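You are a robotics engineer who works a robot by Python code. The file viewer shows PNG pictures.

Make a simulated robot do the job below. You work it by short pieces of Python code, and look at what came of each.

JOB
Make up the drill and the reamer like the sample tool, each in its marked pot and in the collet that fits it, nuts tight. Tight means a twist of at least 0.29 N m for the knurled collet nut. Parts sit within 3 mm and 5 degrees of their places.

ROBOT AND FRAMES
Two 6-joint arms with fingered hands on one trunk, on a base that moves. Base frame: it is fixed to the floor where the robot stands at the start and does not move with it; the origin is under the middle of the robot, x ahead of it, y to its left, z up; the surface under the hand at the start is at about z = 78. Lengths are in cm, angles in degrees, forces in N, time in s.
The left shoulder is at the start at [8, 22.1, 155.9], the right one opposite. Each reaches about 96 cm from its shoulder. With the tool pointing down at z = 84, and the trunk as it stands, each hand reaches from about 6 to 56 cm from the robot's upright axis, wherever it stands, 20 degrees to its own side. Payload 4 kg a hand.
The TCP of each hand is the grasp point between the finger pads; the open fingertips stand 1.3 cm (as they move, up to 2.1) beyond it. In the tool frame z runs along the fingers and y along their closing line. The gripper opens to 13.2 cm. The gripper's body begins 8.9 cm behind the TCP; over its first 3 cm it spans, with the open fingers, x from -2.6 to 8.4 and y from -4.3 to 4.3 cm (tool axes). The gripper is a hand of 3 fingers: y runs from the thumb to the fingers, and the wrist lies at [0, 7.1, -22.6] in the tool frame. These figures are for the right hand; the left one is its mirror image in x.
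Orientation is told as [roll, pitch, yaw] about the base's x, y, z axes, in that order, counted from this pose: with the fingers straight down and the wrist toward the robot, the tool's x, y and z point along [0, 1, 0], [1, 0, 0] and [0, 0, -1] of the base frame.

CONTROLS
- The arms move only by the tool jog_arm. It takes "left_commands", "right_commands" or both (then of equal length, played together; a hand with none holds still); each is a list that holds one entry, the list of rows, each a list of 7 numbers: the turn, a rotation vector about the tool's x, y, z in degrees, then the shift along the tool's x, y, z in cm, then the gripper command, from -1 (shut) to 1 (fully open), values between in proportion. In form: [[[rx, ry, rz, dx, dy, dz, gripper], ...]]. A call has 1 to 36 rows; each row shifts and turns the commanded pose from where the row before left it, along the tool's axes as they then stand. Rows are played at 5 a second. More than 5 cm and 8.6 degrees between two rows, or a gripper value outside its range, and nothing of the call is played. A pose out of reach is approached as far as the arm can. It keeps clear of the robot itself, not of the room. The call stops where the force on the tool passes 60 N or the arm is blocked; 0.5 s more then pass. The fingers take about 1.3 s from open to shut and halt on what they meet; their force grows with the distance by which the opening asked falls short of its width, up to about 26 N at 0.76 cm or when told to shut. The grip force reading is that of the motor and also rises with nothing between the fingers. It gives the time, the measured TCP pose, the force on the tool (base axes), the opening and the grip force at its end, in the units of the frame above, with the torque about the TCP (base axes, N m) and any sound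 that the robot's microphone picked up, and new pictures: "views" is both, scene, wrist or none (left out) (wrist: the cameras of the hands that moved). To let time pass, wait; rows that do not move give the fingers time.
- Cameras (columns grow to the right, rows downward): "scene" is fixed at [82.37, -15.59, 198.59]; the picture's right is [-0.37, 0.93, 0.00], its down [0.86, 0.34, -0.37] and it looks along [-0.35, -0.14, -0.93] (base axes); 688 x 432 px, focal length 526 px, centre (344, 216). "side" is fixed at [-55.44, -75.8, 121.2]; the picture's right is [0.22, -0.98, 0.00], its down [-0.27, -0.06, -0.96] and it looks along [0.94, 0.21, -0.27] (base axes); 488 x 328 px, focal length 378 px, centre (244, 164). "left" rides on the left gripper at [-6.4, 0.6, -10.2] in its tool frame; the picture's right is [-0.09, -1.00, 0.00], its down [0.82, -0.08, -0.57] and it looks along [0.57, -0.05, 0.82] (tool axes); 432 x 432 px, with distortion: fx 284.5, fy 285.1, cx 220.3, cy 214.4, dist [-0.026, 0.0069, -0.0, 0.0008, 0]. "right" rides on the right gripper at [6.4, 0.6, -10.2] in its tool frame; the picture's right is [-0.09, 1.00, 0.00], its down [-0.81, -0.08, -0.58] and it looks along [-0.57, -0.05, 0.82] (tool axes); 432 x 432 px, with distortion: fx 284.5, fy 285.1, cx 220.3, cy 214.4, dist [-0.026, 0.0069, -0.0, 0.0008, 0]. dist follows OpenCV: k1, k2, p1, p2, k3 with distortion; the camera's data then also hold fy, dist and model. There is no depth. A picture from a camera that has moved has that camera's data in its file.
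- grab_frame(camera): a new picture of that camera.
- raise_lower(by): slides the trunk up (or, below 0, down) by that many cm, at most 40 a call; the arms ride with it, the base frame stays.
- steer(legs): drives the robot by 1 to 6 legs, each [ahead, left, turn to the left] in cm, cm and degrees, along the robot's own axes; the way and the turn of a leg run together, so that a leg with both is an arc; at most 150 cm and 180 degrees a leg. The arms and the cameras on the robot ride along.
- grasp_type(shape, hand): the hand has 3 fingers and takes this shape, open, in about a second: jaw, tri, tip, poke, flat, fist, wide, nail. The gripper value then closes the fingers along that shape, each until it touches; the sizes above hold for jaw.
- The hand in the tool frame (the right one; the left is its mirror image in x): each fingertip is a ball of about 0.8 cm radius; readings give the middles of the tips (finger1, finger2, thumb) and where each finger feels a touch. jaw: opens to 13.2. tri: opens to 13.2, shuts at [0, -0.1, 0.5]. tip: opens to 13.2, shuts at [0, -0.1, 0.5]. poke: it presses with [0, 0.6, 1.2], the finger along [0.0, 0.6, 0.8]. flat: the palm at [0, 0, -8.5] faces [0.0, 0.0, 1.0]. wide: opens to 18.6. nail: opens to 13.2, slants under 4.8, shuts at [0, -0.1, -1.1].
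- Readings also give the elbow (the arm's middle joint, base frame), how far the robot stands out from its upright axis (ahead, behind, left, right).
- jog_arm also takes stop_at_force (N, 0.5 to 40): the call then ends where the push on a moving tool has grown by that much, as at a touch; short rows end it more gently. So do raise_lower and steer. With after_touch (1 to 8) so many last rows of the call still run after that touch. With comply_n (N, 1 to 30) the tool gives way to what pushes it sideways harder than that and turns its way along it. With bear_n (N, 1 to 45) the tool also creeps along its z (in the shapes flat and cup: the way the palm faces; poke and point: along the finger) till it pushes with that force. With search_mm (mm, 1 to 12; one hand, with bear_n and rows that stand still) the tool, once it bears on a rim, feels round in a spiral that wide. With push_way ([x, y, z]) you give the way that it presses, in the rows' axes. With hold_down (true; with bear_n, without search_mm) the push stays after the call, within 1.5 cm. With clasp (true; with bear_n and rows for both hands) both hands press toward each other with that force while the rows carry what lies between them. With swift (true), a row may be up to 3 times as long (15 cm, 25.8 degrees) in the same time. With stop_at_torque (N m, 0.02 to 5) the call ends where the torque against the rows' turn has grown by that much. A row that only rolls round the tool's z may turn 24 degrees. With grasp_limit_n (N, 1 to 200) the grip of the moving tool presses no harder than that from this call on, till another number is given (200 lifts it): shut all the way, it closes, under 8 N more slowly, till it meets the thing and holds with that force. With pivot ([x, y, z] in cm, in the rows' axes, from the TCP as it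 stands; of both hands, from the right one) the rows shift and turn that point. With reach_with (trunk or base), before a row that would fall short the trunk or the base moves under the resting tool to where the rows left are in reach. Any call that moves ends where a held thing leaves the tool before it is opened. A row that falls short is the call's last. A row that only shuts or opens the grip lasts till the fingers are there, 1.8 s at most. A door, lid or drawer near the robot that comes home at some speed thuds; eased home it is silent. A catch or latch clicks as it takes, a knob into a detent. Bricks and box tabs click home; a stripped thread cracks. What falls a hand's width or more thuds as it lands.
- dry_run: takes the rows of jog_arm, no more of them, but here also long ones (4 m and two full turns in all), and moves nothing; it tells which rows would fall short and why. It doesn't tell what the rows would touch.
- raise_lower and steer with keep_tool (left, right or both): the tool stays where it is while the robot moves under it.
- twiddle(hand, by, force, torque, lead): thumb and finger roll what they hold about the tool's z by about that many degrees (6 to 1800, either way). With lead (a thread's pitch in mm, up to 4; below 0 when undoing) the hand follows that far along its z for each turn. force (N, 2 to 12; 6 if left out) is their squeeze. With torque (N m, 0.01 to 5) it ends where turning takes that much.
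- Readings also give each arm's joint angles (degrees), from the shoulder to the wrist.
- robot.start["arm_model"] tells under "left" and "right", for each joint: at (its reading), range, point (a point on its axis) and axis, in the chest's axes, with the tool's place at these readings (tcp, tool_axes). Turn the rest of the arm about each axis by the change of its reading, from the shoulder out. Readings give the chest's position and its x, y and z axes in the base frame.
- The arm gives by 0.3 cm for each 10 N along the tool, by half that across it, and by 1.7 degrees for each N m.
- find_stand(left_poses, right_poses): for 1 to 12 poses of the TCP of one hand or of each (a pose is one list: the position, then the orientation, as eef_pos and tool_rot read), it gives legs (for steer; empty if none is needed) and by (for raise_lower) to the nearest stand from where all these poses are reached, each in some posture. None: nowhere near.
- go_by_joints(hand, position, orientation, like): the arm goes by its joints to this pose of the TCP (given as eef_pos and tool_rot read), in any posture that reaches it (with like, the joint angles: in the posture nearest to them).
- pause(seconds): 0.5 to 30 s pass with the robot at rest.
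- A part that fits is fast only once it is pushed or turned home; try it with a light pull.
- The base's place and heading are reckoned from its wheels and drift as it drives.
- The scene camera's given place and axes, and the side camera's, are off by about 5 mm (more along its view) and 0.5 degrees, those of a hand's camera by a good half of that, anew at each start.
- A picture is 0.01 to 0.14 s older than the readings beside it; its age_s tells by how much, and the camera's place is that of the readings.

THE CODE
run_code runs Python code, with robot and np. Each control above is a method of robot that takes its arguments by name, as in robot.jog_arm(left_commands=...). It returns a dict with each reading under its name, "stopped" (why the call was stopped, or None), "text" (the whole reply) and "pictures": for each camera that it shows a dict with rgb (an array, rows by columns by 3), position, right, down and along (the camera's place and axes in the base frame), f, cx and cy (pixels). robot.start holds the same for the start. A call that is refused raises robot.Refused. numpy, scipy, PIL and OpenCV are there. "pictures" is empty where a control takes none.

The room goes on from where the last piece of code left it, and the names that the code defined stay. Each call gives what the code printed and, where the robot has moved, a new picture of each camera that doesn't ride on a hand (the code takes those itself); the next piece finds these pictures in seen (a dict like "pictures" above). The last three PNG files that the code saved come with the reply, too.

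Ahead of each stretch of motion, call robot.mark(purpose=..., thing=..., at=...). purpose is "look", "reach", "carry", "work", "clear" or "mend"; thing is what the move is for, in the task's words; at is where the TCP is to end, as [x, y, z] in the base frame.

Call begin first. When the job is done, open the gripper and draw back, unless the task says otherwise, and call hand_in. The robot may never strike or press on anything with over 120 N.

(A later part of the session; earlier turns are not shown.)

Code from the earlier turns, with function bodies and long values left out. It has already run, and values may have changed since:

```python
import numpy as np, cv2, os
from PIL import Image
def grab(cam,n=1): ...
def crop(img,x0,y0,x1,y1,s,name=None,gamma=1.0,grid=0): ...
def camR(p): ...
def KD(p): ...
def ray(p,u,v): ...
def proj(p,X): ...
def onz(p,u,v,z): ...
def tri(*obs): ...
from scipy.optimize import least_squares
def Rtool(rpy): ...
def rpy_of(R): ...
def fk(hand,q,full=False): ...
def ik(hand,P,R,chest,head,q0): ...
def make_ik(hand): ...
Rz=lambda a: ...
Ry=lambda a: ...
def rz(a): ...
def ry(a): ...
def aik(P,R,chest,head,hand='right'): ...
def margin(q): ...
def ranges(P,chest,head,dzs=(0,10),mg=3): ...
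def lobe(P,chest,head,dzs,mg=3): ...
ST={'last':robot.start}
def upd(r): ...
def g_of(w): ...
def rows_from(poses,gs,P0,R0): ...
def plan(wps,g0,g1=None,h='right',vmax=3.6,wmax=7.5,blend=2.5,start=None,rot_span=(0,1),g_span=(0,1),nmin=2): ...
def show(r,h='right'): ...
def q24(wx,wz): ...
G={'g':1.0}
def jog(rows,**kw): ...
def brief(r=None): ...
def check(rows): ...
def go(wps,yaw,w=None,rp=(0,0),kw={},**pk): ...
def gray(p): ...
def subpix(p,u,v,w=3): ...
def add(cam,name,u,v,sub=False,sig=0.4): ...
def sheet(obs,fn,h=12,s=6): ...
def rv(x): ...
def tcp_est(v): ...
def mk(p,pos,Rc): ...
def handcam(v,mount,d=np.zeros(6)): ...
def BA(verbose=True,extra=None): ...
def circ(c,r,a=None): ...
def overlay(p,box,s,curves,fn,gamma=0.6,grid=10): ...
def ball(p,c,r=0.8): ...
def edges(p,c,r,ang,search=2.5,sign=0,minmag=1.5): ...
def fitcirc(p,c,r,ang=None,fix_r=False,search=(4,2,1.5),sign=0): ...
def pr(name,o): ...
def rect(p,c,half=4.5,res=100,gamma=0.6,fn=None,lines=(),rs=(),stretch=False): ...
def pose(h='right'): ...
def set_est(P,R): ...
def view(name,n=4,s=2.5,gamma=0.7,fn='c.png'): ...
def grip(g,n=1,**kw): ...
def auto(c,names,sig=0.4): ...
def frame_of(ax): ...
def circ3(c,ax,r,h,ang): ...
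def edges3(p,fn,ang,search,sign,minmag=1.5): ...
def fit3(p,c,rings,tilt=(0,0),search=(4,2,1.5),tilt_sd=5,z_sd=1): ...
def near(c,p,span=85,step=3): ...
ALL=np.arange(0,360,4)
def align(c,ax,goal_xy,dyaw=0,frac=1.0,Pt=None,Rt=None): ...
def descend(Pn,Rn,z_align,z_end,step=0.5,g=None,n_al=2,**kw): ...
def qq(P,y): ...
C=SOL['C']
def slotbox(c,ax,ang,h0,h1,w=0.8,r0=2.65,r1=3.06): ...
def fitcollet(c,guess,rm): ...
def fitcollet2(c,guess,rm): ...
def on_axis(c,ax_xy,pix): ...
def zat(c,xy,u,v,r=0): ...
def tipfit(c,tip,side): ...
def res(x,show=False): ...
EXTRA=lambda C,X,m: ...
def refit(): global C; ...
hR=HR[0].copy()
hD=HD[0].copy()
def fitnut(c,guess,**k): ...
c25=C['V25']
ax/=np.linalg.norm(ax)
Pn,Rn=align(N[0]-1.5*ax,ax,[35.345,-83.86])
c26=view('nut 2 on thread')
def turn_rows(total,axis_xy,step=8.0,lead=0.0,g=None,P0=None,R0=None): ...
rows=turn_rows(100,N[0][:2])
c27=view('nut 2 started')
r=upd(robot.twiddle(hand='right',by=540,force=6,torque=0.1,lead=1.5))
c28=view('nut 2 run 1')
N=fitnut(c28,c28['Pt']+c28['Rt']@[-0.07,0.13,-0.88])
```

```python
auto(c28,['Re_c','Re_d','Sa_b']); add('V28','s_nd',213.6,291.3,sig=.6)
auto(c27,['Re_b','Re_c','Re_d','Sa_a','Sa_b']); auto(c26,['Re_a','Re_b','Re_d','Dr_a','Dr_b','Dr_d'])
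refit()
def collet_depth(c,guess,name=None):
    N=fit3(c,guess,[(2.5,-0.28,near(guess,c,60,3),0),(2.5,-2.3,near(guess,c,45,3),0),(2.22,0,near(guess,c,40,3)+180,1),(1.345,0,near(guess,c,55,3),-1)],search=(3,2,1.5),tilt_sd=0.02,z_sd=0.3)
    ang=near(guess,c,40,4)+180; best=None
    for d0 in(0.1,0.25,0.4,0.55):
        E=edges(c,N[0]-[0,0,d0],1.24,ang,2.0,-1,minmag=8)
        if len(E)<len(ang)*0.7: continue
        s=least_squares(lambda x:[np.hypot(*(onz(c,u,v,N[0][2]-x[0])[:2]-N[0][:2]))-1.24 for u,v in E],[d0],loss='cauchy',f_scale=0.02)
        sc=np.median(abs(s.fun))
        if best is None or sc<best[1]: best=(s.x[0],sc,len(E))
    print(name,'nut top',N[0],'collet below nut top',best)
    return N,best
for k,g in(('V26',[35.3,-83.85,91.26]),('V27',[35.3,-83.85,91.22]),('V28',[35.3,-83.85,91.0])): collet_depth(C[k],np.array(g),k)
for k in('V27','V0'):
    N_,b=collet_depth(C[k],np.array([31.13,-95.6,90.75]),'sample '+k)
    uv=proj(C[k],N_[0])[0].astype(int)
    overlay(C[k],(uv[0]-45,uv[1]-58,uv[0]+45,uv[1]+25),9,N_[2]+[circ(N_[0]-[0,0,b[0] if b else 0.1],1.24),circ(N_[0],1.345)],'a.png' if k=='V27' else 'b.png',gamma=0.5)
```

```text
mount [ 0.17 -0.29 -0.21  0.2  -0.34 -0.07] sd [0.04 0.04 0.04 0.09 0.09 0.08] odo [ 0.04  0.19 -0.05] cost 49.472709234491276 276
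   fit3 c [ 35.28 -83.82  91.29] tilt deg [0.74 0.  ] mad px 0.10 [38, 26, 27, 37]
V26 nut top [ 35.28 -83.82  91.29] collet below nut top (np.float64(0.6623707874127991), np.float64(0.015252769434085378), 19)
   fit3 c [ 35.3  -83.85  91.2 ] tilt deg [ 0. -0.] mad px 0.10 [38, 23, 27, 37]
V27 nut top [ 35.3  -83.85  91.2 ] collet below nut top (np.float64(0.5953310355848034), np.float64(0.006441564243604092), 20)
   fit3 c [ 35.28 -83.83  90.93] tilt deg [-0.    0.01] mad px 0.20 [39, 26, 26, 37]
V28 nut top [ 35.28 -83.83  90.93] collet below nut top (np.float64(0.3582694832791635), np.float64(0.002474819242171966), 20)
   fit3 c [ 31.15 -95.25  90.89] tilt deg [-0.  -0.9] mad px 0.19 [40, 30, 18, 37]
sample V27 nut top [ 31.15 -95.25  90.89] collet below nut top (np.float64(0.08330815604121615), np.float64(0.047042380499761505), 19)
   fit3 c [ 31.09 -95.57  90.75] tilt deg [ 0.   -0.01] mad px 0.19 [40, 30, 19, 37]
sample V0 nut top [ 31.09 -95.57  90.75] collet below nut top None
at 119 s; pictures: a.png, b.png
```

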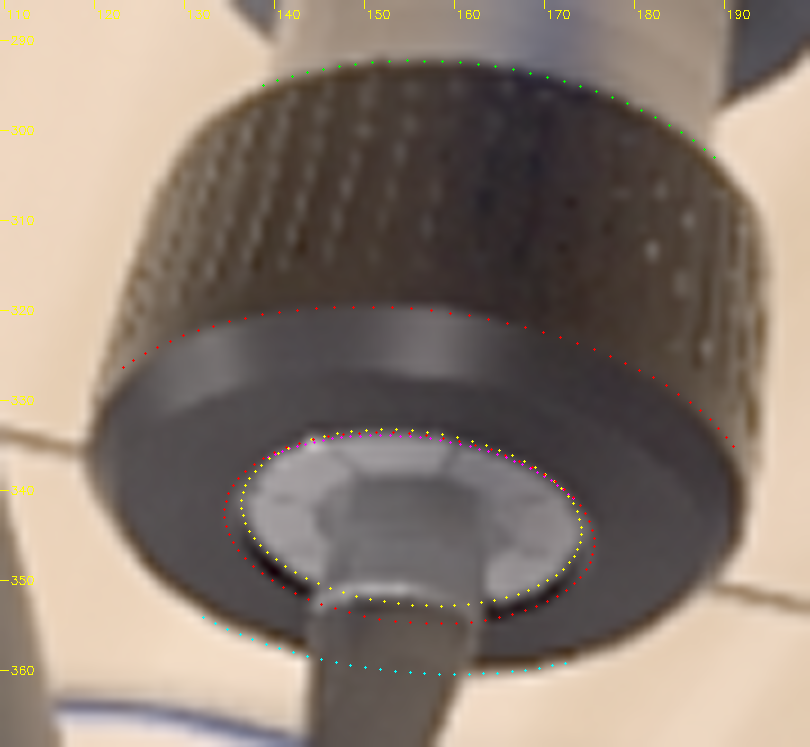

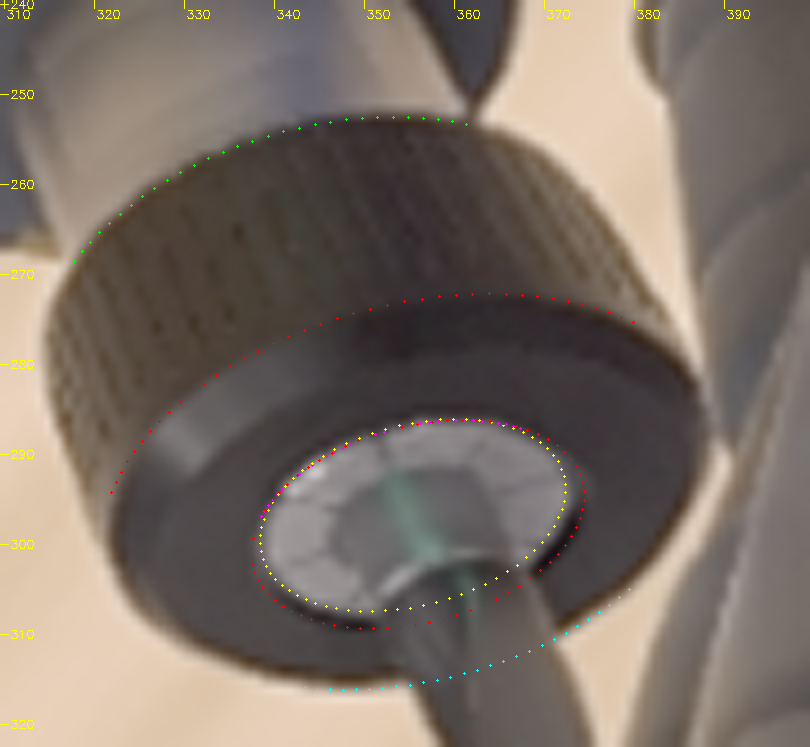

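```python
chest=np.array(ST['last']['chest position'])
def q_near(P,R,qprev):
    s=aik(P,R,chest,0)
    if not s: return None
    return s[0]
for y in(112,108,100,0,-30,-56,-80,-120,-200,-212,-220): print(y,qq([35.28,-83.83,90.0],y))
def roll_rows(total,g0,g1=None,step=18.0,lead=0.0,ease=True,g_at=(0,1)):
    n=max(1,int(np.ceil(abs(total)/step))+(1 if ease else 0))
    v=np.ones(n)
    if ease and n>3: v[0]=v[-1]=0.5
    a=total*v/v.sum(); s=np.cumsum(a)/total; g1=g0 if g1 is None else g1
    sg=np.clip((s-g_at[0])/(g_at[1]-g_at[0]+1e-9),0,1)
    return [[0,0,float(x),0,0,float(lead*x/360),float(g0+(g1-g0)*k)] for x,k in zip(a,sg)]
P,R=pose(); yaw=rpy_of(R)[2]; print(P,rpy_of(R))
axR=np.array([35.30,-83.83])
lev=rows_from([(np.array([axR[0],axR[1],90.02]),Rtool([0,0,yaw+4]))],[g_of(6.4)],P,R)
back=lev+roll_rows(-(106-(yaw+4)),g_of(6.4),step=20)
print(len(back),robot.dry_run(right_commands=[back])['text'])
```

```text
112 [  54.77    6.12    0.     79.23  -11.8   -46.59 -161.63]
108 [  54.11    6.33    0.     78.96  -15.62  -47.64 -155.46]
100 [  52.87    6.95    0.     78.2   -22.46  -50.52 -143.86]
0 [  50.25   26.85    0.     49.56  -30.5  -102.82  -50.  ]
-30 [  53.37   32.61    0.     39.86  -15.68 -109.53  -23.63]
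-56 [  56.59   34.7     0.     36.16   -0.34 -110.99   -0.57]
-80 [  59.59   33.07    0.     39.04   13.89 -109.86   20.7 ]
-120 [  63.64   25.34    0.     52.     33.1  -100.37   55.7 ]
-200 [ 62.3    8.48   0.    76.25  31.11 -56.93 126.98]
-212 [ 60.68   7.07   0.    78.04  23.38 -51.02 142.1 ]
-220 [ 59.46   6.42   0.    78.85  16.71 -48.   153.54]
[ 35.29 -83.85  90.05] [   0.58    0.29 -171.9 ]
16 every row is in reach
right fingertips at the last pose, as now bent (base frame): [[33.1, -80.7, 89.6], [35.4, -80.0, 89.6], [36.3, -87.4, 89.8]]
at 119 s; pictures: scene, side
```

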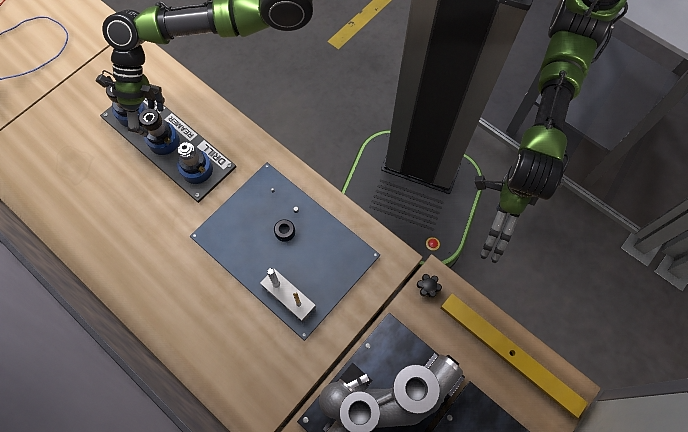

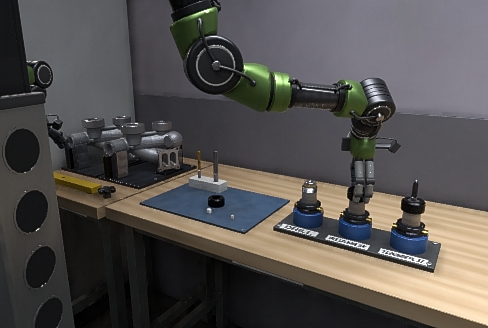

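```python
r=jog(back+[[0,0,0,0,0,0,-1]],grasp_limit_n=12); brief()
fw=roll_rows(314,-1,step=16,lead=0.15)
y0=r['right_tool_rot'][2]
r=jog(fw,stop_at_torque=0.1); brief()
c29=view('nut 2 run 2')
collet_depth(c29,np.array([35.3,-83.83,90.82]),'now');
```

```text
t 123.9 stop None P [35.22, -83.84, 90.05] rot [0.4, 0.2, 105.6] F [0.2, -2.1, -0.1] T [0.01, 0.03, -0.01] open 4.16 grip 11.8
   tips [[1.23, 2.79, 0.53], [-1.23, 2.9, 0.53], [0.0, -2.98, 0.45]] q [53.8, 6.0, 0.0, 79.9, -17.9, -48.8, -152.2] chest [0.98, -21.32, 155.87]
    right_touch : [[0.9, 2.24, 0.5], [-0.92, 2.37, 0.56], [-0.04, -2.45, 0.46]]
    right joints allow a turn about the tool's z of : [330.0, -10.0]
t 128.7 stop None P [35.36, -83.84, 89.92] rot [0.4, 0.1, 152.0] F [0.5, 0.6, -0.5] T [0.05, 0.04, 0.08] open 4.24 grip 11.7
   tips [[1.23, 2.79, 0.53], [-1.21, 2.8, 0.53], [0.0, -2.98, 0.45]] q [61.4, 7.1, 0.0, 78.3, 26.2, -53.1, 136.5] chest [0.98, -21.26, 155.87]
    right_touch : [[0.97, 2.33, 0.54], [-0.95, 2.36, 0.55], [0.05, -2.39, 0.38]]
    right joints allow a turn about the tool's z of : [20.0, -320.0]
V29 nut 2 run 2 TCP [ 35.38 -83.85  89.97] [  0.43   0.15 152.05]
   fit3 c [ 35.33 -83.82  90.93] tilt deg [0.   1.17] mad px 0.26 [40, 29, 27, 32]
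now nut top [ 35.33 -83.82  90.93] collet below nut top (np.float64(0.26712524861165937), np.float64(0.0024417788064998724), 21)
at 129 s; pictures: scene, side, c.png
```

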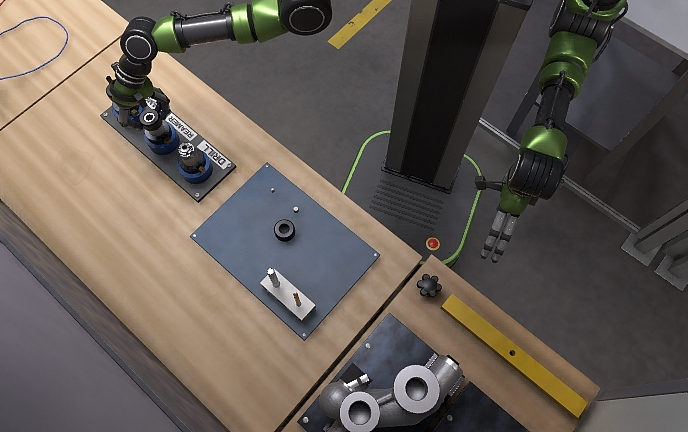

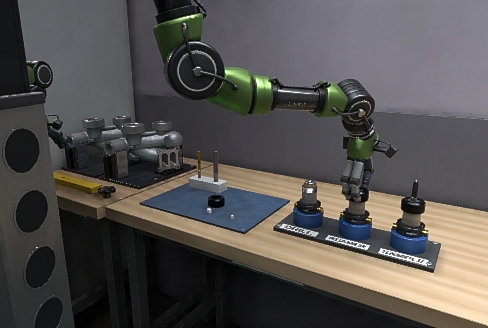

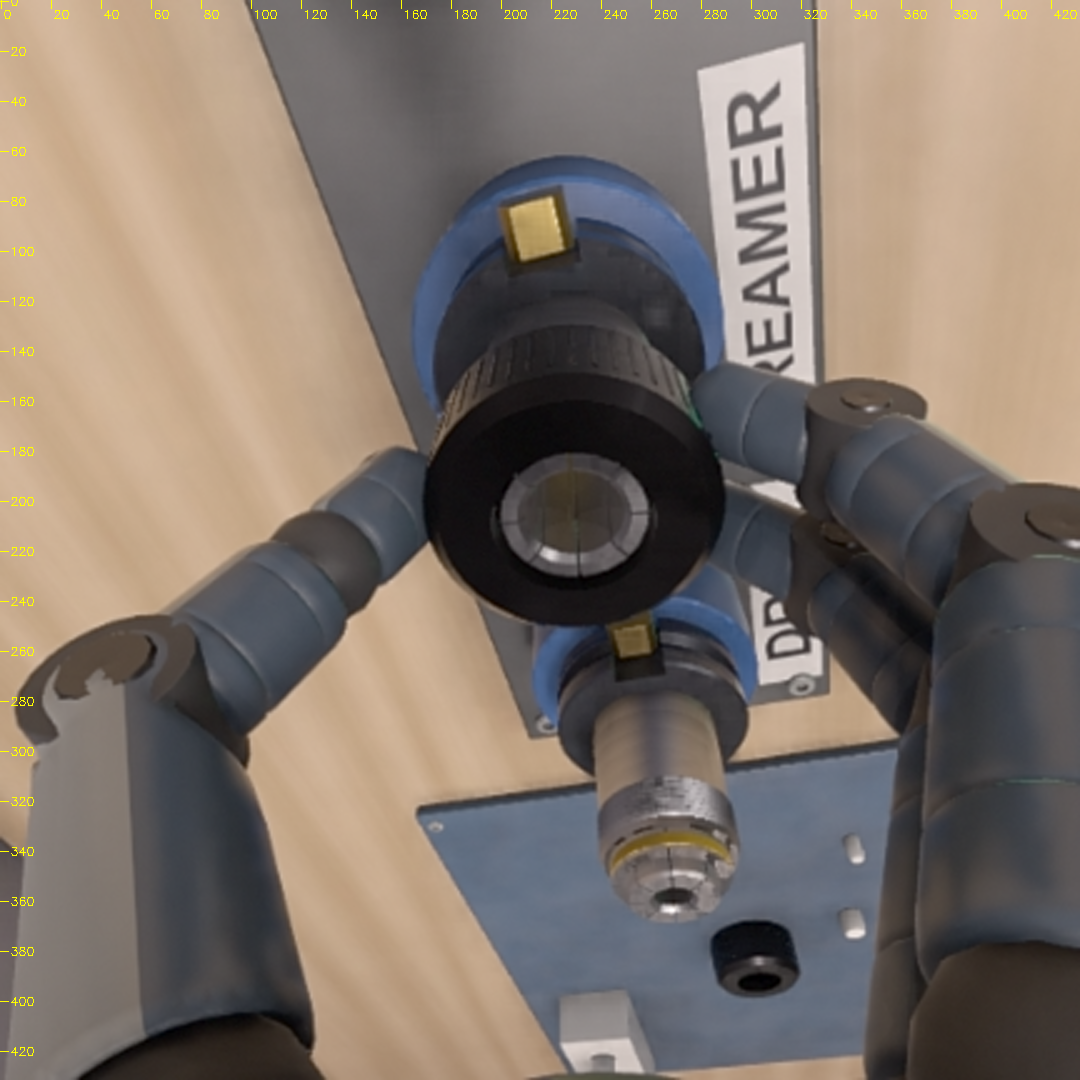

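```python
def stroke(back_deg,fwd_deg,axis,z,tq,lim,step=16,level=True):
    P,R=pose(); go_=g_of(6.4)
    rows=[[0,0,0,0,0,0,go_]]
    y=rpy_of(R)[2]
    if level: rows+=rows_from([(np.array([axis[0],axis[1],z]),Rtool([0,0,y+4]))],[go_],P,R); back_deg-=4
    rows+=roll_rows(-back_deg,go_,step=20)
    assert check(rows)
    r=jog(rows+[[0,0,0,0,0,0,-1]],grasp_limit_n=lim); brief()
    y0=r['right_tool_rot'][2]
    fw=roll_rows(fwd_deg,-1,step=step,lead=0.15); assert check(fw)
    r=jog(fw,stop_at_torque=tq); brief(); d=(y0-r['right_tool_rot'][2])%360; print('turned',d); return d
tot2=954+stroke(290,270,[35.31,-83.84],89.95,0.08,12,step=14)
c30=view('nut 2 run 3')
collet_depth(c30,np.array([35.3,-83.83,90.75]),'now'); print(tot2)
```

```text
t 135.6 stop None P [35.2, -83.84, 89.9] rot [0.3, -0.1, 81.9] F [0.0, -1.8, -0.1] T [-0.04, 0.01, 0.05] open 4.28 grip 11.7
   tips [[1.23, 2.79, 0.53], [-1.27, 2.93, 0.43], [0.0, -2.98, 0.45]] q [50.7, 8.8, 0.0, 76.0, -33.3, -60.1, -122.1] chest [1.02, -21.41, 155.9]
    right_touch : [[0.93, 2.25, 0.52], [-1.02, 2.4, 0.51], [0.03, -2.38, 0.46]]
    right joints allow a turn about the tool's z of : [310.0, -30.0]
t 140.3 stop None P [35.26, -83.84, 89.8] rot [-0.4, 0.3, 171.9] F [1.0, -5.5, 0.1] T [-0.07, -0.01, 0.06] open 4.28 grip 12.2
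   tips [[1.23, 2.79, 0.53], [-1.27, 2.93, 0.43], [0.0, -2.98, 0.45]] q [64.0, 10.1, 0.0, 74.3, 36.7, -64.3, 113.8] chest [0.95, -21.51, 155.98]
    right_touch : [[0.83, 2.24, 0.5], [-0.99, 2.33, 0.49], [0.08, -2.45, 0.47]]
    right joints allow a turn about the tool's z of : [40.0, -300.0]
turned 270.0
V30 nut 2 run 3 TCP [ 35.33 -83.84  89.79] [ -0.35   0.29 171.89]
   fit3 c [ 35.29 -83.79  90.84] tilt deg [0.   1.37] mad px 0.18 [38, 31, 26, 25]
now nut top [ 35.29 -83.79  90.84] collet below nut top (np.float64(0.16886031463984594), np.float64(0.005915265791680557), 21)
1224.0
at 140 s; pictures: scene, side, c.png
```

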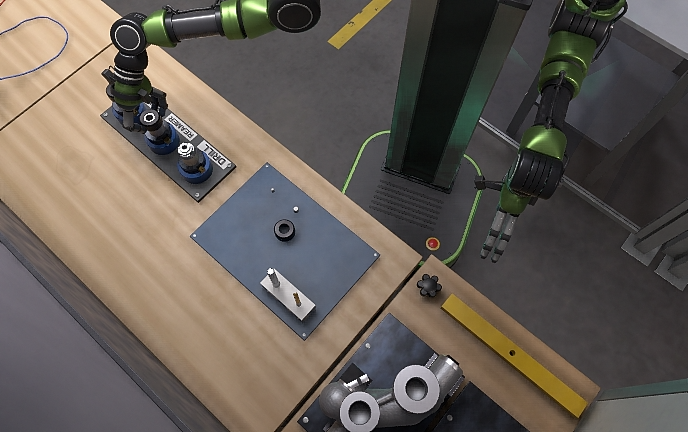

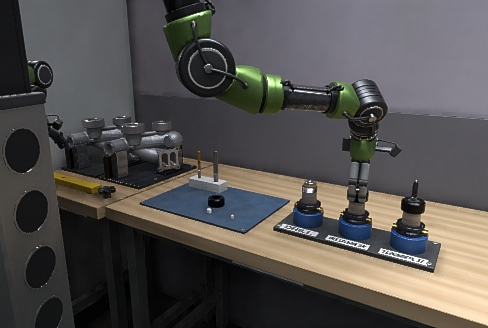

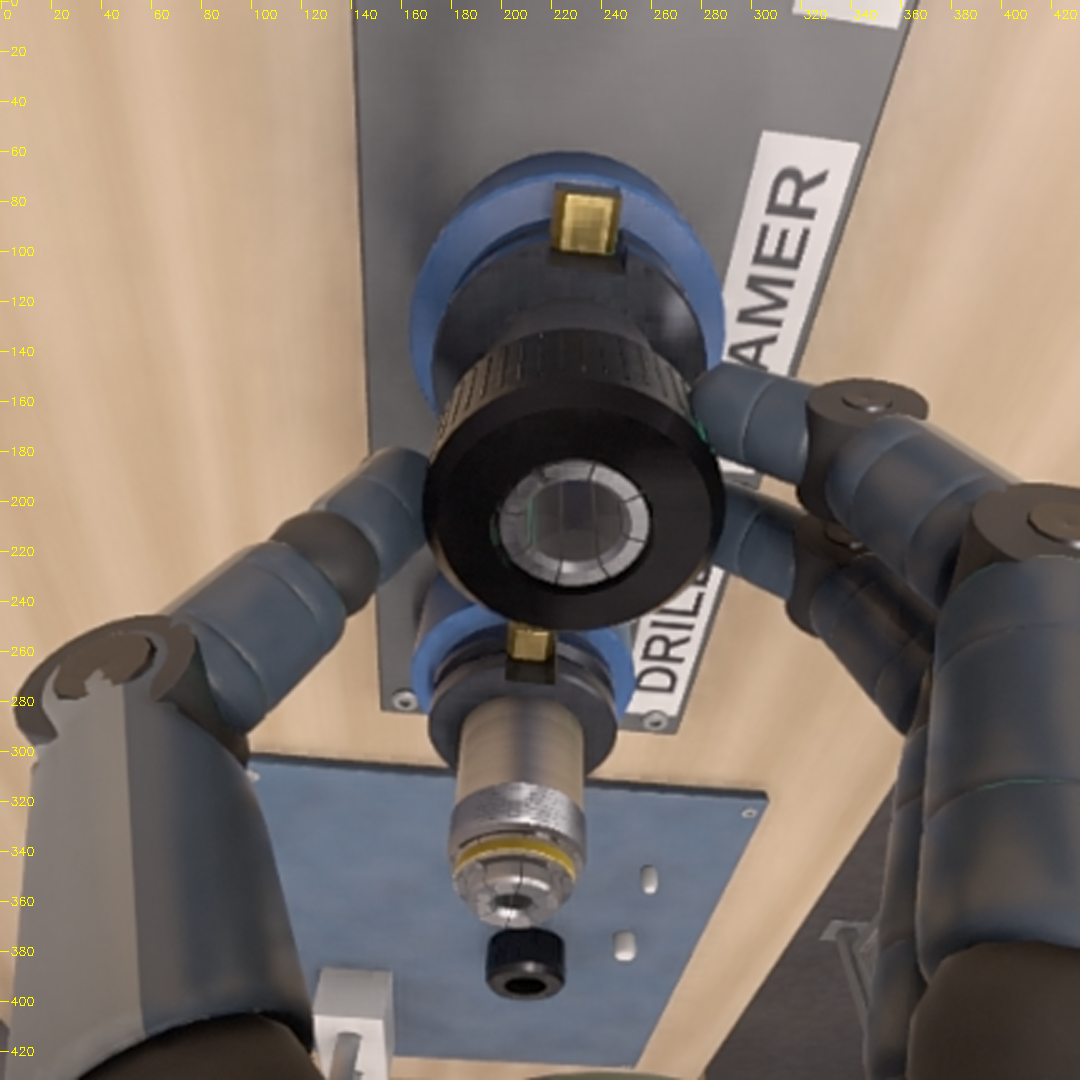

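```python
for dz in(0,2,2.8):
    chest=np.array([0.98,-21.35,155.9+dz]); print('dz',dz)
    print(' pD worst',qq([39.52,-72.09,90.4],-43),qq([39.52,-72.09,90.0],-43),' pR worst',qq([35.3,-83.84,89.8],-56),qq([35.3,-83.84,90.5],-56))
    print(' nut1',[(y,qq([46.65,-44.6,80.6],y)) for y in(-80,-100)])
    print(' pD 93',[(y,qq([39.52,-72.09,94],y)[5].round(1)) for y in(-70,-80,-90,-100)])
    for y in(-100,-120,-135,-150): print(' tools',y,qq([62.2,-34,89.3],y),qq([59.84,-40.55,90.5],y),qq([35.3,-83.84,104],y),qq([39.52,-72.09,103],y))
chest=np.array(ST['last']['chest position']); print(ST['last']['trunk travel left (down, up)'])
```

```text
dz 0
 pD worst [  42.98   19.32    0.     61.92    0.09 -121.38    0.07] [  42.98   19.53    0.     60.92    0.09 -120.59    0.07]  pR worst [  56.56   35.01    0.     35.18   -0.32 -110.32   -0.54] [  56.56   33.94    0.     38.38   -0.33 -112.45   -0.55]
 nut1 [(-80, array([ 11.9 ,   9.27,   0.  ,  58.47,  36.86, -86.1 ,  59.4 ])), (-100, array([ 12.67,   5.  ,   0.  ,  63.93,  41.66, -75.65,  74.14]))]
 pD 93 [(-70, np.float64(-124.9)), (-80, np.float64(-122.1)), (-90, np.float64(-118.7)), (-100, np.float64(-114.6))]
 tools -100 [ -2.55  26.63   0.    48.63  41.8  -70.67  89.8 ] [  4.83  20.95   0.    59.65  40.76 -79.44  87.84] [  61.81   25.43    0.     75.46   31.36 -129.89   52.39] [  50.31   13.38    0.     91.5    37.91 -126.77   67.05]
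 tools -120 [ -3.62  21.64   0.    56.52  38.47 -59.53 109.11] [  4.06  16.46   0.    66.26  38.72 -67.82 105.68] [  63.61   22.43    0.     80.1    38.77 -120.89   71.44] [  51.91   10.19    0.     95.77   41.81 -116.14   83.8 ]
 tools -135 [ -5.05  18.88   0.    60.67  31.96 -51.3  126.07] [  2.8   13.73   0.    70.09  33.76 -59.1  120.95] [  64.54   19.78    0.     84.08   41.34 -113.04   84.16] [  52.53    7.51    0.     99.21   42.07 -107.44   95.39]
 tools -150 [ -6.91  17.04   0.    63.36  21.03 -44.56 146.64] [  1.01  11.7    0.    72.84  25.05 -51.45 139.09] [  64.99   16.96    0.     88.19   41.59 -104.64   96.19] [ 52.53   4.75   0.   102.61  40.24 -98.46 106.89]
dz 2
 pD worst [  42.98   20.53    0.     56.62    0.08 -117.29    0.06] [  42.98   20.83    0.     55.47    0.08 -116.44    0.06]  pR worst [  56.56   40.66    0.     20.69   -0.31 -101.49   -0.49] [  56.56   37.88    0.     27.45   -0.31 -105.46   -0.51]
 nut1 [(-80, array([ 11.9 ,  11.56,   0.  ,  51.48,  37.15, -82.35,  56.55])), (-100, array([ 12.67,   7.  ,   0.  ,  57.6 ,  42.49, -72.43,  71.12]))]
 pD 93 [(-70, np.float64(-121.4)), (-80, np.float64(-118.8)), (-90, np.float64(-115.5)), (-100, np.float64(-111.6))]
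 tools -100 [ -2.55  28.86   0.    41.29  43.14 -66.9   86.1 ] [  4.83  22.27   0.    54.15  41.35 -76.28  85.02] [  61.81   25.25    0.     72.42   30.05 -127.11   50.29] [  50.31   13.      0.     88.67   36.53 -124.21   64.66]
 tools -120 [ -3.62  23.23   0.    50.5   40.24 -56.11 105.79] [  4.06  17.49   0.    61.32  39.8  -64.79 102.98] [  63.61   22.16    0.     77.17   37.65 -118.37   69.16] [  51.91    9.76    0.     92.97   40.81 -113.71   81.45]
 tools -135 [ -5.05  20.25   0.    55.11  33.91 -47.78 123.08] [  2.8   14.64   0.    65.39  35.12 -55.97 118.41] [  64.54   19.44    0.     81.23   40.5  -110.64   81.91] [  52.53    7.04    0.     96.43   41.44 -105.02   93.14]
 tools -150 [ -6.91  18.28   0.    58.05  22.67 -40.78 144.41] [  1.01  12.54   0.    68.29  26.42 -48.1  136.98] [  64.99   16.55    0.     85.4    41.09 -102.25   94.03] [ 52.53   4.25   0.    99.84  39.97 -95.95 104.76]
dz 2.8
 pD worst [  42.98   21.14    0.     54.29    0.08 -115.56    0.06] [  42.98   21.47    0.     53.06    0.08 -114.67    0.06]  pR worst None [  56.56   41.31    0.     19.22   -0.31 -100.66   -0.48]
 nut1 [(-80, array([ 11.9 ,  12.68,   0.  ,  48.3 ,  37.33, -80.7 ,  55.29])), (-100, array([ 12.67,   7.94,   0.  ,  54.8 ,  42.91, -71.06,  69.79]))]
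 pD 93 [(-70, np.float64(-120.0)), (-80, np.float64(-117.5)), (-90, np.float64(-114.2)), (-100, np.float64(-110.3))]
 tools -100 [ -2.55  30.07   0.    37.71  43.86 -65.19  84.32] [  4.83  22.92   0.    51.7   41.66 -74.94  83.8 ] [  61.81   25.23    0.     71.11   29.57 -125.97   49.47] [  50.31   12.89    0.     87.48   36.01 -123.16   63.74]
 tools -120 [ -3.62  24.03   0.    47.77  41.1  -54.65 104.27] [  4.06  18.     0.    59.17  40.31 -63.54 101.8 ] [  63.61   22.1     0.     75.93   37.23 -117.34   68.27] [  51.91    9.63    0.     91.8    40.45 -112.72   80.53]
 tools -135 [ -5.05  20.92   0.    52.65  34.85 -46.3  121.7 ] [  2.8   15.09   0.    63.37  35.75 -54.69 117.3 ] [  64.54   19.35    0.     80.03   40.2  -109.65   81.02] [  52.53    6.9     0.     95.27   41.21 -104.04   92.25]
 tools -150 [ -6.91  18.9    0.    55.72  23.48 -39.2  143.36] [  1.01  12.95   0.    66.34  27.05 -46.73 136.04] [  64.99   16.44    0.     84.23   40.91 -101.28   93.16] [ 52.53   4.1    0.    98.68  39.89 -94.95 103.92]
[-81.1, 2.9]
at 140 s; pictures: none, as the robot has not moved
```

```python
robot.mark(purpose='clear',thing='reamer\'s collet nut',at=[35.3,-83.85,92.6])
grip(g_of(6.8))
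r=upd(robot.raise_lower(by=2.8)); brief(); print(r['trunk travel left (down, up)'])
chest=np.array(r['chest position'])
for k in('V8','V9'): pr(k,fitcirc(C[k],[46.65,-44.6,81.3],1.345,search=(3,1.5)))
n1=fitcirc(C['V9'],[46.65,-44.6,81.3],1.345,search=(3,1.5))[0]
robot.mark(purpose='reach',thing='collet nut for the drill',at=[float(n1[0]),float(n1[1]),80.6])
t=n1-Rtool([0,0,-102])@[-0.06,0.14,0]
go([[36.2,-81.5,94.0],[41.5,-64,93.8],[t[0],t[1],86.5],[t[0],t[1],83.2]],-102,w=6.8,blend=2.5,rot_span=(0.1,0.85),vmax=3)
c31=view('over nut 1')
N=fitnut(c31,n1,tilt_sd=0.1,z_sd=0.05); print('in tool',c31['Rt'].T@(N[0]-c31['Pt']))
```

```text
t 141.9 stop None P [35.28, -83.79, 89.79] rot [-0.5, 0.3, 171.9] F [0.9, 0.0, -0.9] T [0.0, 0.02, 0.02] open 6.66 grip 0.2
   tips [[1.21, 4.17, 0.54], [-1.21, 4.18, 0.49], [0.02, -4.18, 0.46]] q [64.0, 10.2, 0.0, 74.0, 36.7, -64.3, 113.9] chest [0.99, -21.31, 155.83]
    right_mean force : [-0.59, -1.97, -0.23]
    right joints allow a turn about the tool's z of : [40.0, -300.0]
t 142.9 stop None P [35.31, -83.78, 92.55] rot [-0.4, 0.3, 171.9] F [1.1, 0.1, -0.7] T [0.01, 0.03, 0.02] open 6.66 grip 0.0
   tips [[1.21, 4.17, 0.54], [-1.21, 4.18, 0.49], [0.02, -4.18, 0.46]] q [64.0, 10.0, 0.0, 74.7, 36.6, -64.6, 114.1] chest [0.89, -21.35, 158.37]
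[-83.9, 0.1]
V8 [46.734, -44.524, 81.3] r 1.339 mad 0.008 n 90
V9 [46.616, -44.501, 81.3] r 1.338 mad 0.007 n 90
t 147.6 stop None P [46.83, -44.33, 83.1] rot [-0.3, 0.1, -102.1] F [0.0, -0.1, -0.2] T [0.0, 0.03, -0.01] open 6.67 grip 0.0
   tips [[1.21, 4.17, 0.54], [-1.21, 4.18, 0.49], [0.02, -4.18, 0.46]] q [12.4, 4.3, 0.0, 65.2, 41.8, -74.7, 76.3] chest [0.91, -21.23, 158.39]
    right joints allow a turn about the tool's z of : [70.0, -270.0]
V31 over nut 1 TCP [ 46.83 -44.35  83.11] [  -0.24    0.05 -102.11]
   fit3 c [ 46.68 -44.37  81.34] tilt deg [-0.48  0.02] mad px 0.25 [90, 23, 21, 22]
in tool [-0.14  0.06  1.77]
at 148 s; pictures: scene, side, c.png
```

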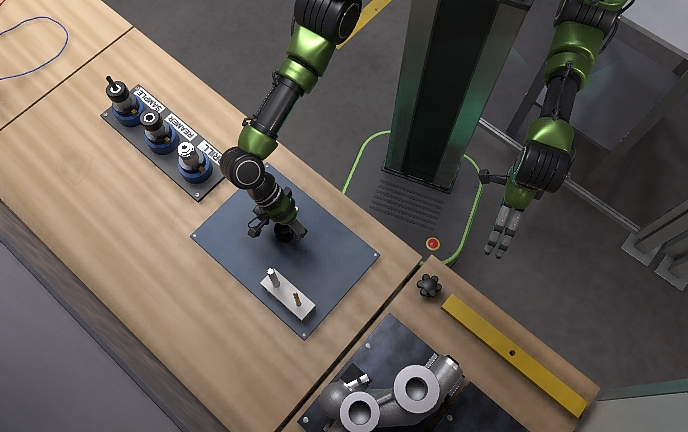

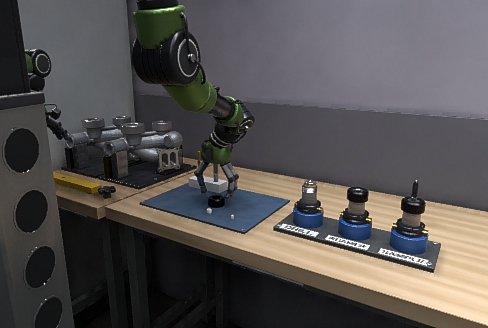

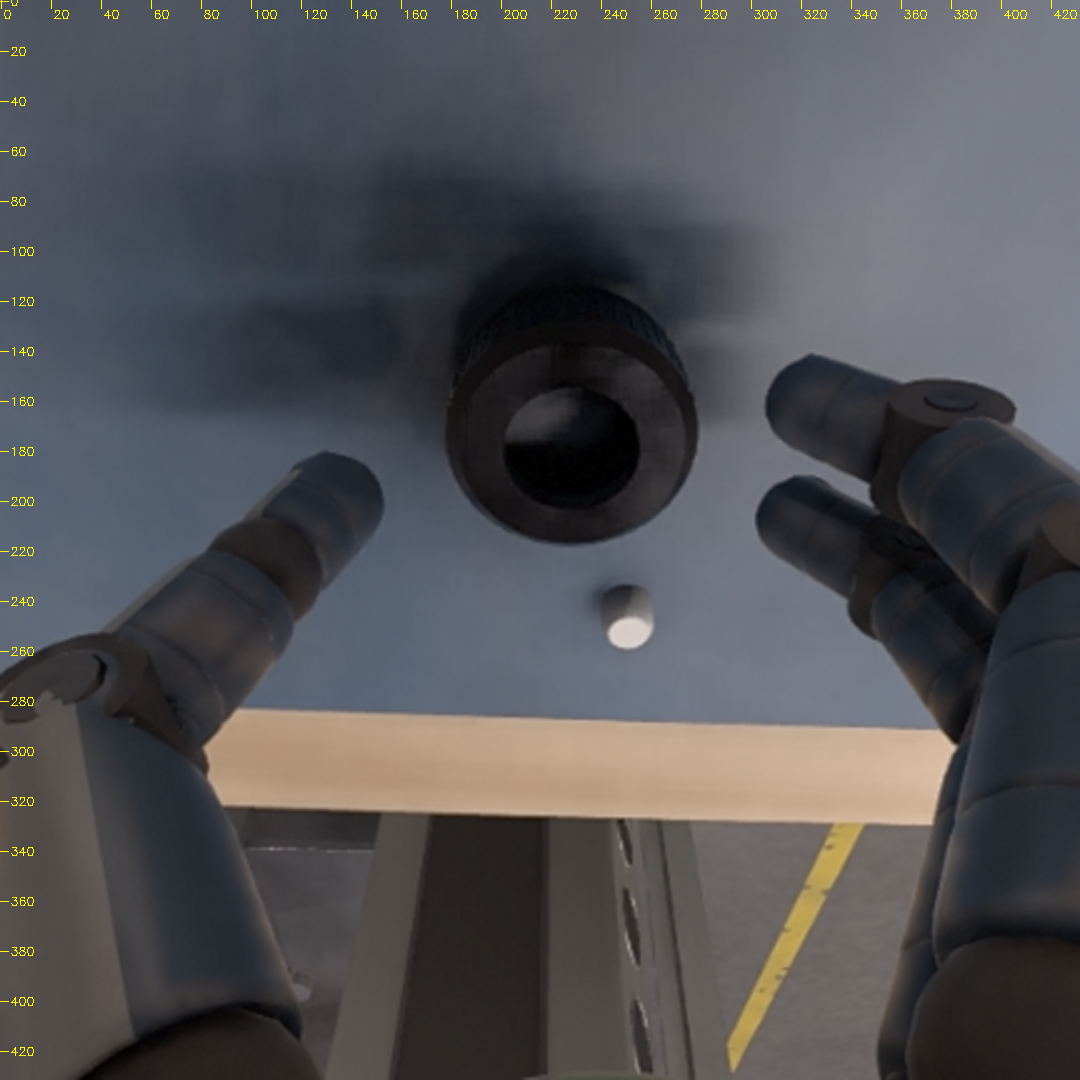

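```python
t=N[0]-Rtool([0,0,-102])@[-0.06,0.12,0]
P,R=pose(); rows=plan([(np.array([t[0],t[1],80.6]),Rtool([0,0,-102]))],G['g'],g_of(6.4),vmax=1.2)
jog(rows+[[0,0,0,0,0,0,-1]]*2,grasp_limit_n=16); brief()
c32=view('nut 1 gripped',fn='b.png')
N=fitnut(c32,n1+[0,0,0.1]); print('in tool',c32['Rt'].T@(N[0]-c32['Pt']))
assert 3.9<ST['last']['right_opening']<4.6
robot.mark(purpose='carry',thing='collet nut onto the holder in the DRILL pot',at=[39.5,-72.0,90.4])
P,R=pose(); t=hD-Rtool([0,0,-98])@[-0.06,0.14,0]
go([[P[0],P[1],85],[41.5,-64,93.5],[t[0],t[1],93.1]],-98,vmax=3.0,blend=2.5)
c33=view('nut 1 over holder')
N=fitnut(c33,c33['Pt']+c33['Rt']@[-0.05,0.14,-0.88]); print('in tool',c33['Rt'].T@(N[0]-c33['Pt']),'bottom',N[0]-2.3*N[1])
overlay(c33,(140,50,320,270),5,N[2]+[circ(hD-[0,0,4.65],3.16),circ(hD-[0,0,6.85],3.945)],'a.png',gamma=0.45)
```

```text
t 150.5 stop None P [46.76, -44.45, 80.57] rot [0.1, -0.3, -102.0] F [0.5, 0.6, -0.3] T [-0.04, 0.0, -0.02] open 4.37 grip 15.9
   tips [[1.19, 2.95, 0.48], [-1.22, 3.05, 0.51], [-0.01, -2.92, 0.36]] q [12.2, 6.5, 0.0, 57.7, 42.6, -70.4, 72.7] chest [0.93, -21.22, 158.39]
    right_mean force : [-0.08, 0.05, -0.11]
    right_touch : [[0.89, 2.36, 0.45], [-1.01, 2.51, 0.42], [-0.07, -2.3, 0.25]]
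    right joints allow a turn about the tool's z of : [70.0, -270.0]
V32 nut 1 gripped TCP [ 46.78 -44.41  80.61] [   0.1    -0.35 -102.01]
   fit3 c [ 46.58 -44.53  81.43] tilt deg [-1.23  0.26] mad px 0.20 [89, 25, 21, 25]
in tool [-0.17  0.16 -0.82]
t 154.0 stop None P [39.62, -72.09, 93.13] rot [0.2, 0.1, -98.1] F [-0.3, 0.6, -2.1] T [0.01, 0.05, 0.01] open 4.34 grip 15.8
   tips [[1.19, 2.95, 0.48], [-1.22, 3.05, 0.51], [-0.01, -2.92, 0.36]] q [50.3, 13.9, 0.0, 70.3, 30.8, -110.6, 51.8] chest [1.04, -21.42, 158.4]
    right_touch : [[0.9, 2.32, 0.46], [-0.99, 2.49, 0.49], [-0.02, -2.31, 0.28]]
    right joints allow a turn about the tool's z of : [120.0, -10.0]
V33 nut 1 over holder TCP [ 39.66 -72.01  93.07] [  0.21   0.12 -98.07]
   fit3 c [ 39.46 -72.15  93.85] tilt deg [-0.96 -1.47] mad px 0.18 [82, 29, 21, 25]
in tool [-0.18  0.16 -0.77] bottom [ 39.5  -72.09  91.55]
at 154 s; pictures: scene, side, b.png, c.png, a.png
```

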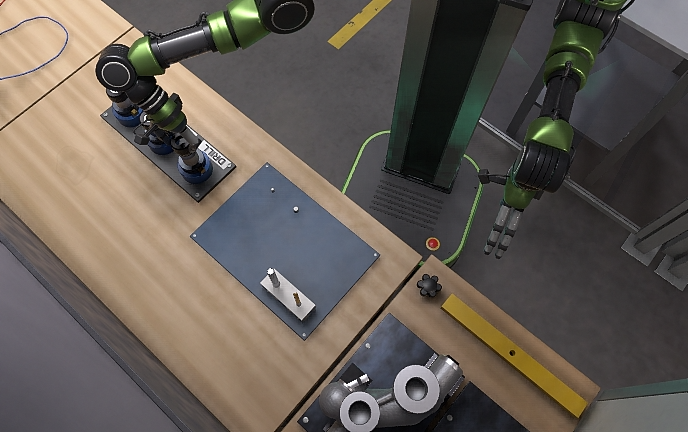

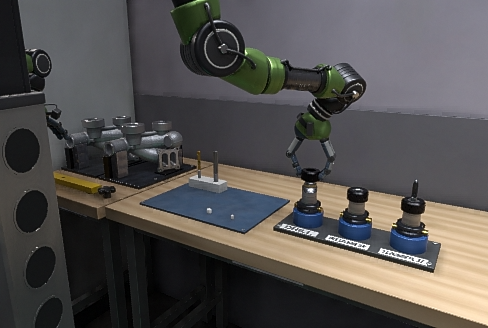

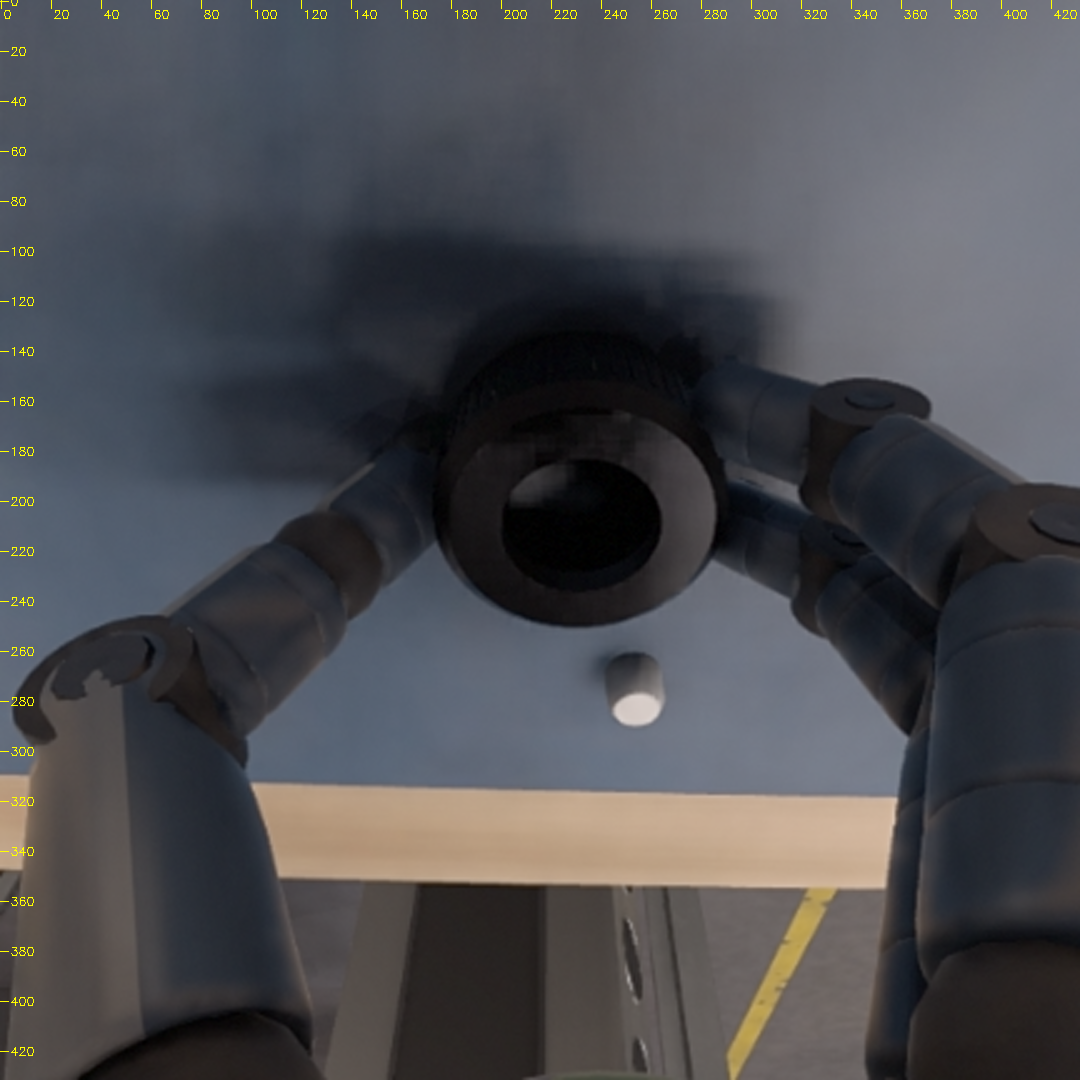

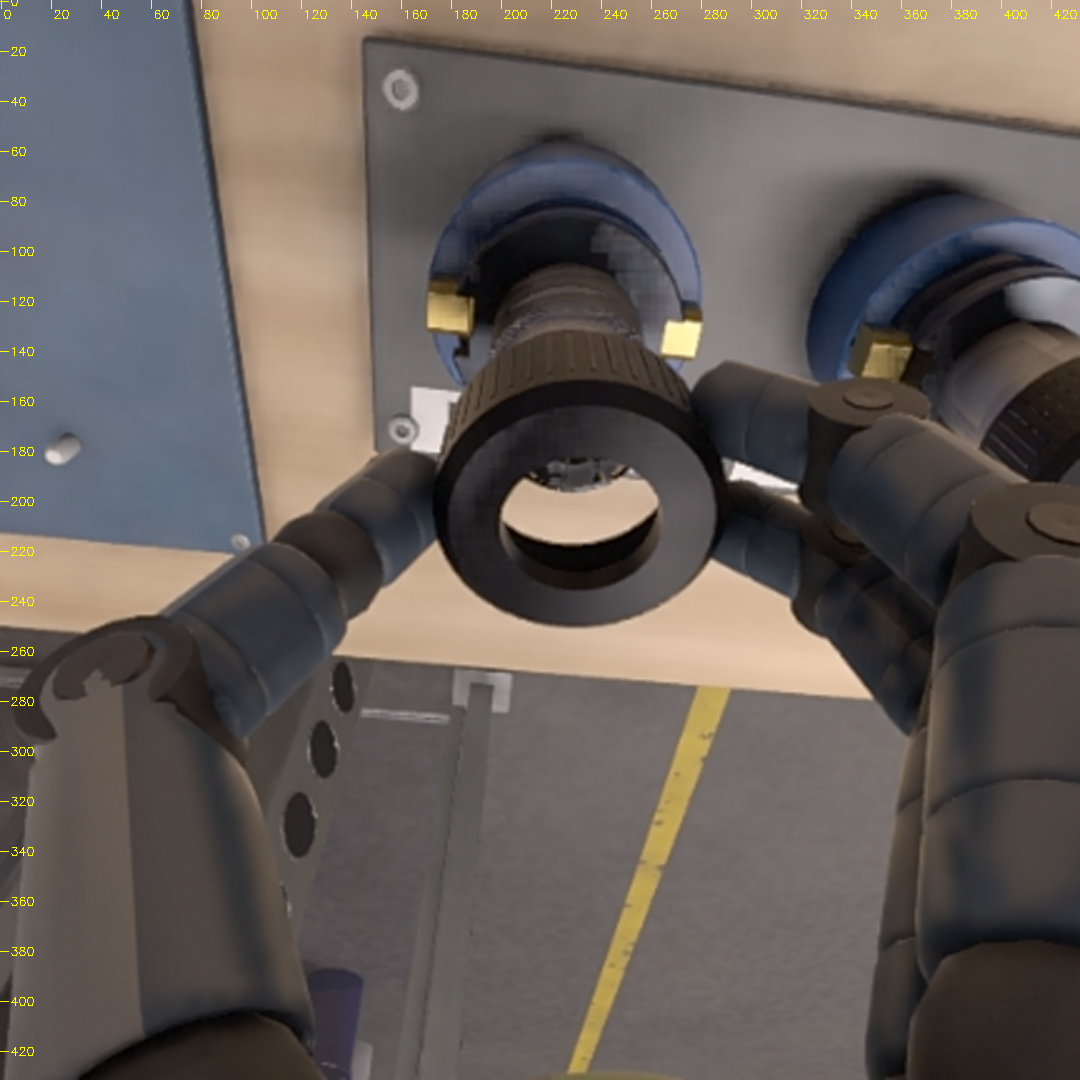

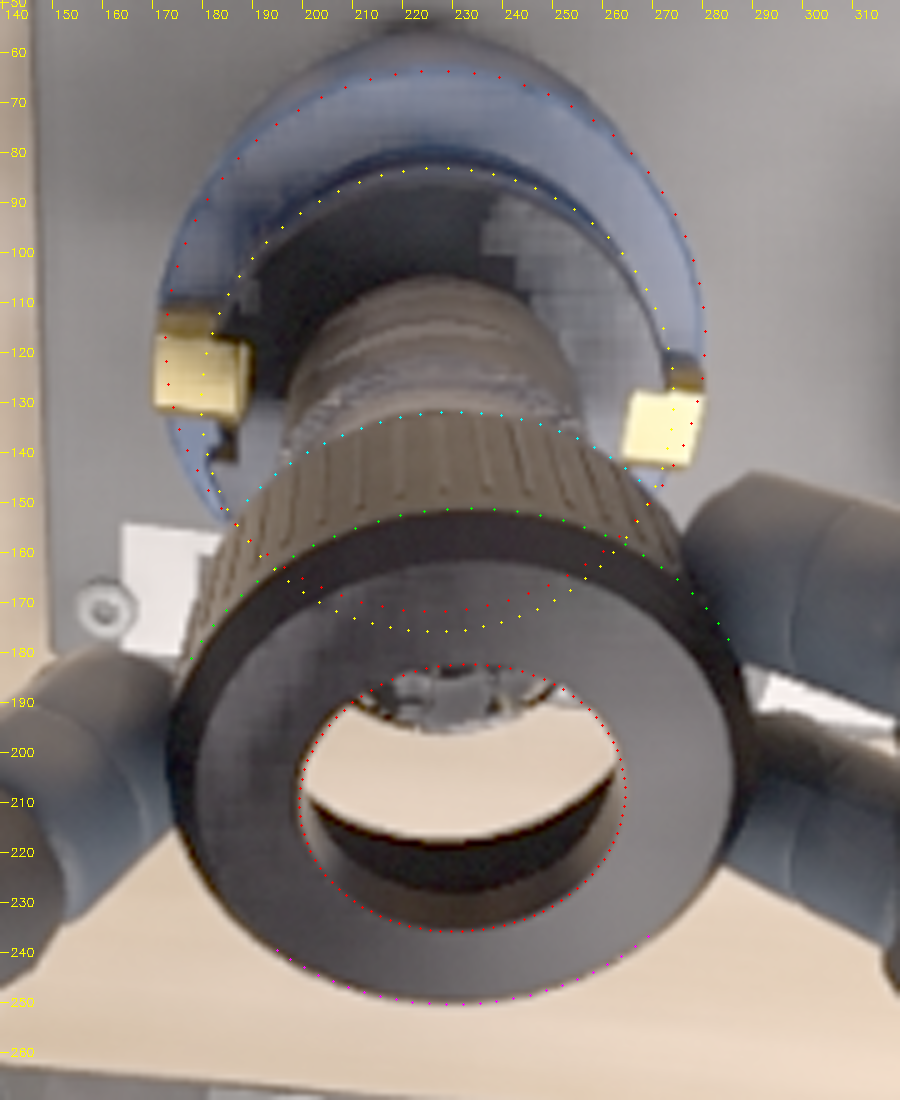

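```python
add('V33','s_fd',159.8,35.0,sig=.6); add('V33','s_nd',160.6,171.3,sig=.6); add('V33','t_nr',95.7,216.4,sig=.6); add('V33','pinS',22.2,180.5,sig=.8)
add('V30','s_fd',161.6,280,sig=.6); add('V30','s_nd',262,288,sig=.6); auto(c30,['Re_c','Re_d','Sa_b'])
add('V31','pinB',251.4,252,sig=.7)
refit(); c33=C['V33']
N=fitnut(c33,N[0]); print(c33['Pt'])
o=fitcirc(c33,hD-[0,0,6.85],3.945,ang=np.r_[np.arange(-95,55,3)],search=(2,1.5),fix_r=True); pr('pot',o)
HD=fit3(C['V13'],hD,[(1.64,0,ALL,1),(3.16,-4.65,np.r_[np.arange(150,231,3),np.arange(272,300,3)],0)]); hD=HD[0].copy()
ax=np.array([np.tan(np.radians(-0.2)),np.tan(np.radians(-1.0)),1]); ax/=np.linalg.norm(ax)
axD=0.5*(hD[:2]+o[0][:2]); print(axD)
Pn,Rn=align(N[0]-1.5*ax,ax,axD); print(Pn,rpy_of(Rn))
descend(Pn,Rn,92.5,90.05,step=0.25,stop_at_force=3.5)
c34=view('nut 1 on thread')
collet_depth(c34,np.array([*axD,91.25]),'now');
```

```text
mount [ 0.17 -0.28 -0.21  0.21 -0.35 -0.1 ] sd [0.04 0.04 0.04 0.09 0.08 0.07] odo [ 0.02  0.19 -0.04] cost 52.40668459149131 296
   fit3 c [ 39.41 -72.18  93.86] tilt deg [-0.94 -1.51] mad px 0.20 [82, 29, 21, 25]
[ 39.62 -72.02  93.08]
pot [39.479, -72.108, 82.654] r 3.945 mad 0.021 n 36
   fit3 c [ 39.51 -72.05  89.51] tilt deg [-0.09 -0.17] mad px 0.09 [90, 36]
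[ 39.5  -72.08]
[ 39.7  -71.94  93.08] [  0.13  -0.9  -98.06]
t 157.0 stop stopped in row 12 (right hand): the force on the tool changed by as much as was asked; the commanded pose now lies on the row's line, as far along as the tool got P [39.68, -72.04, 90.52] rot [0.1, -0.7, -98.0] F [0.0, 0.4, -0.5] T [0.0, -0.03, -0.03] open 4.34 grip 16.3
   tips [[1.23, 2.85, 0.52], [-1.22, 3.05, 0.51], [0.03, -3.09, 0.28]] q [49.9, 14.5, 0.0, 65.3, 29.5, -106.1, 49.7] chest [1.08, -21.45, 158.39]
    right_touch : [[0.87, 2.28, 0.47], [-0.97, 2.45, 0.45], [-0.09, -2.36, 0.25]]
    right joints allow a turn about the tool's z of : [120.0, -30.0]
    stopped in row 12 (right hand) : the force on the tool changed by as much as was asked; the commanded pose now lies on the row's line, as far along as the tool got
V34 nut 1 on thread TCP [ 39.67 -72.01  90.5 ] [  0.16  -0.67 -98.04]
   fit3 c [ 39.44 -72.1   91.24] tilt deg [-0.  0.] mad px 0.10 [38, 24, 27, 37]
now nut top [ 39.44 -72.1   91.24] collet below nut top None
at 157 s; pictures: scene, side, c.png
```

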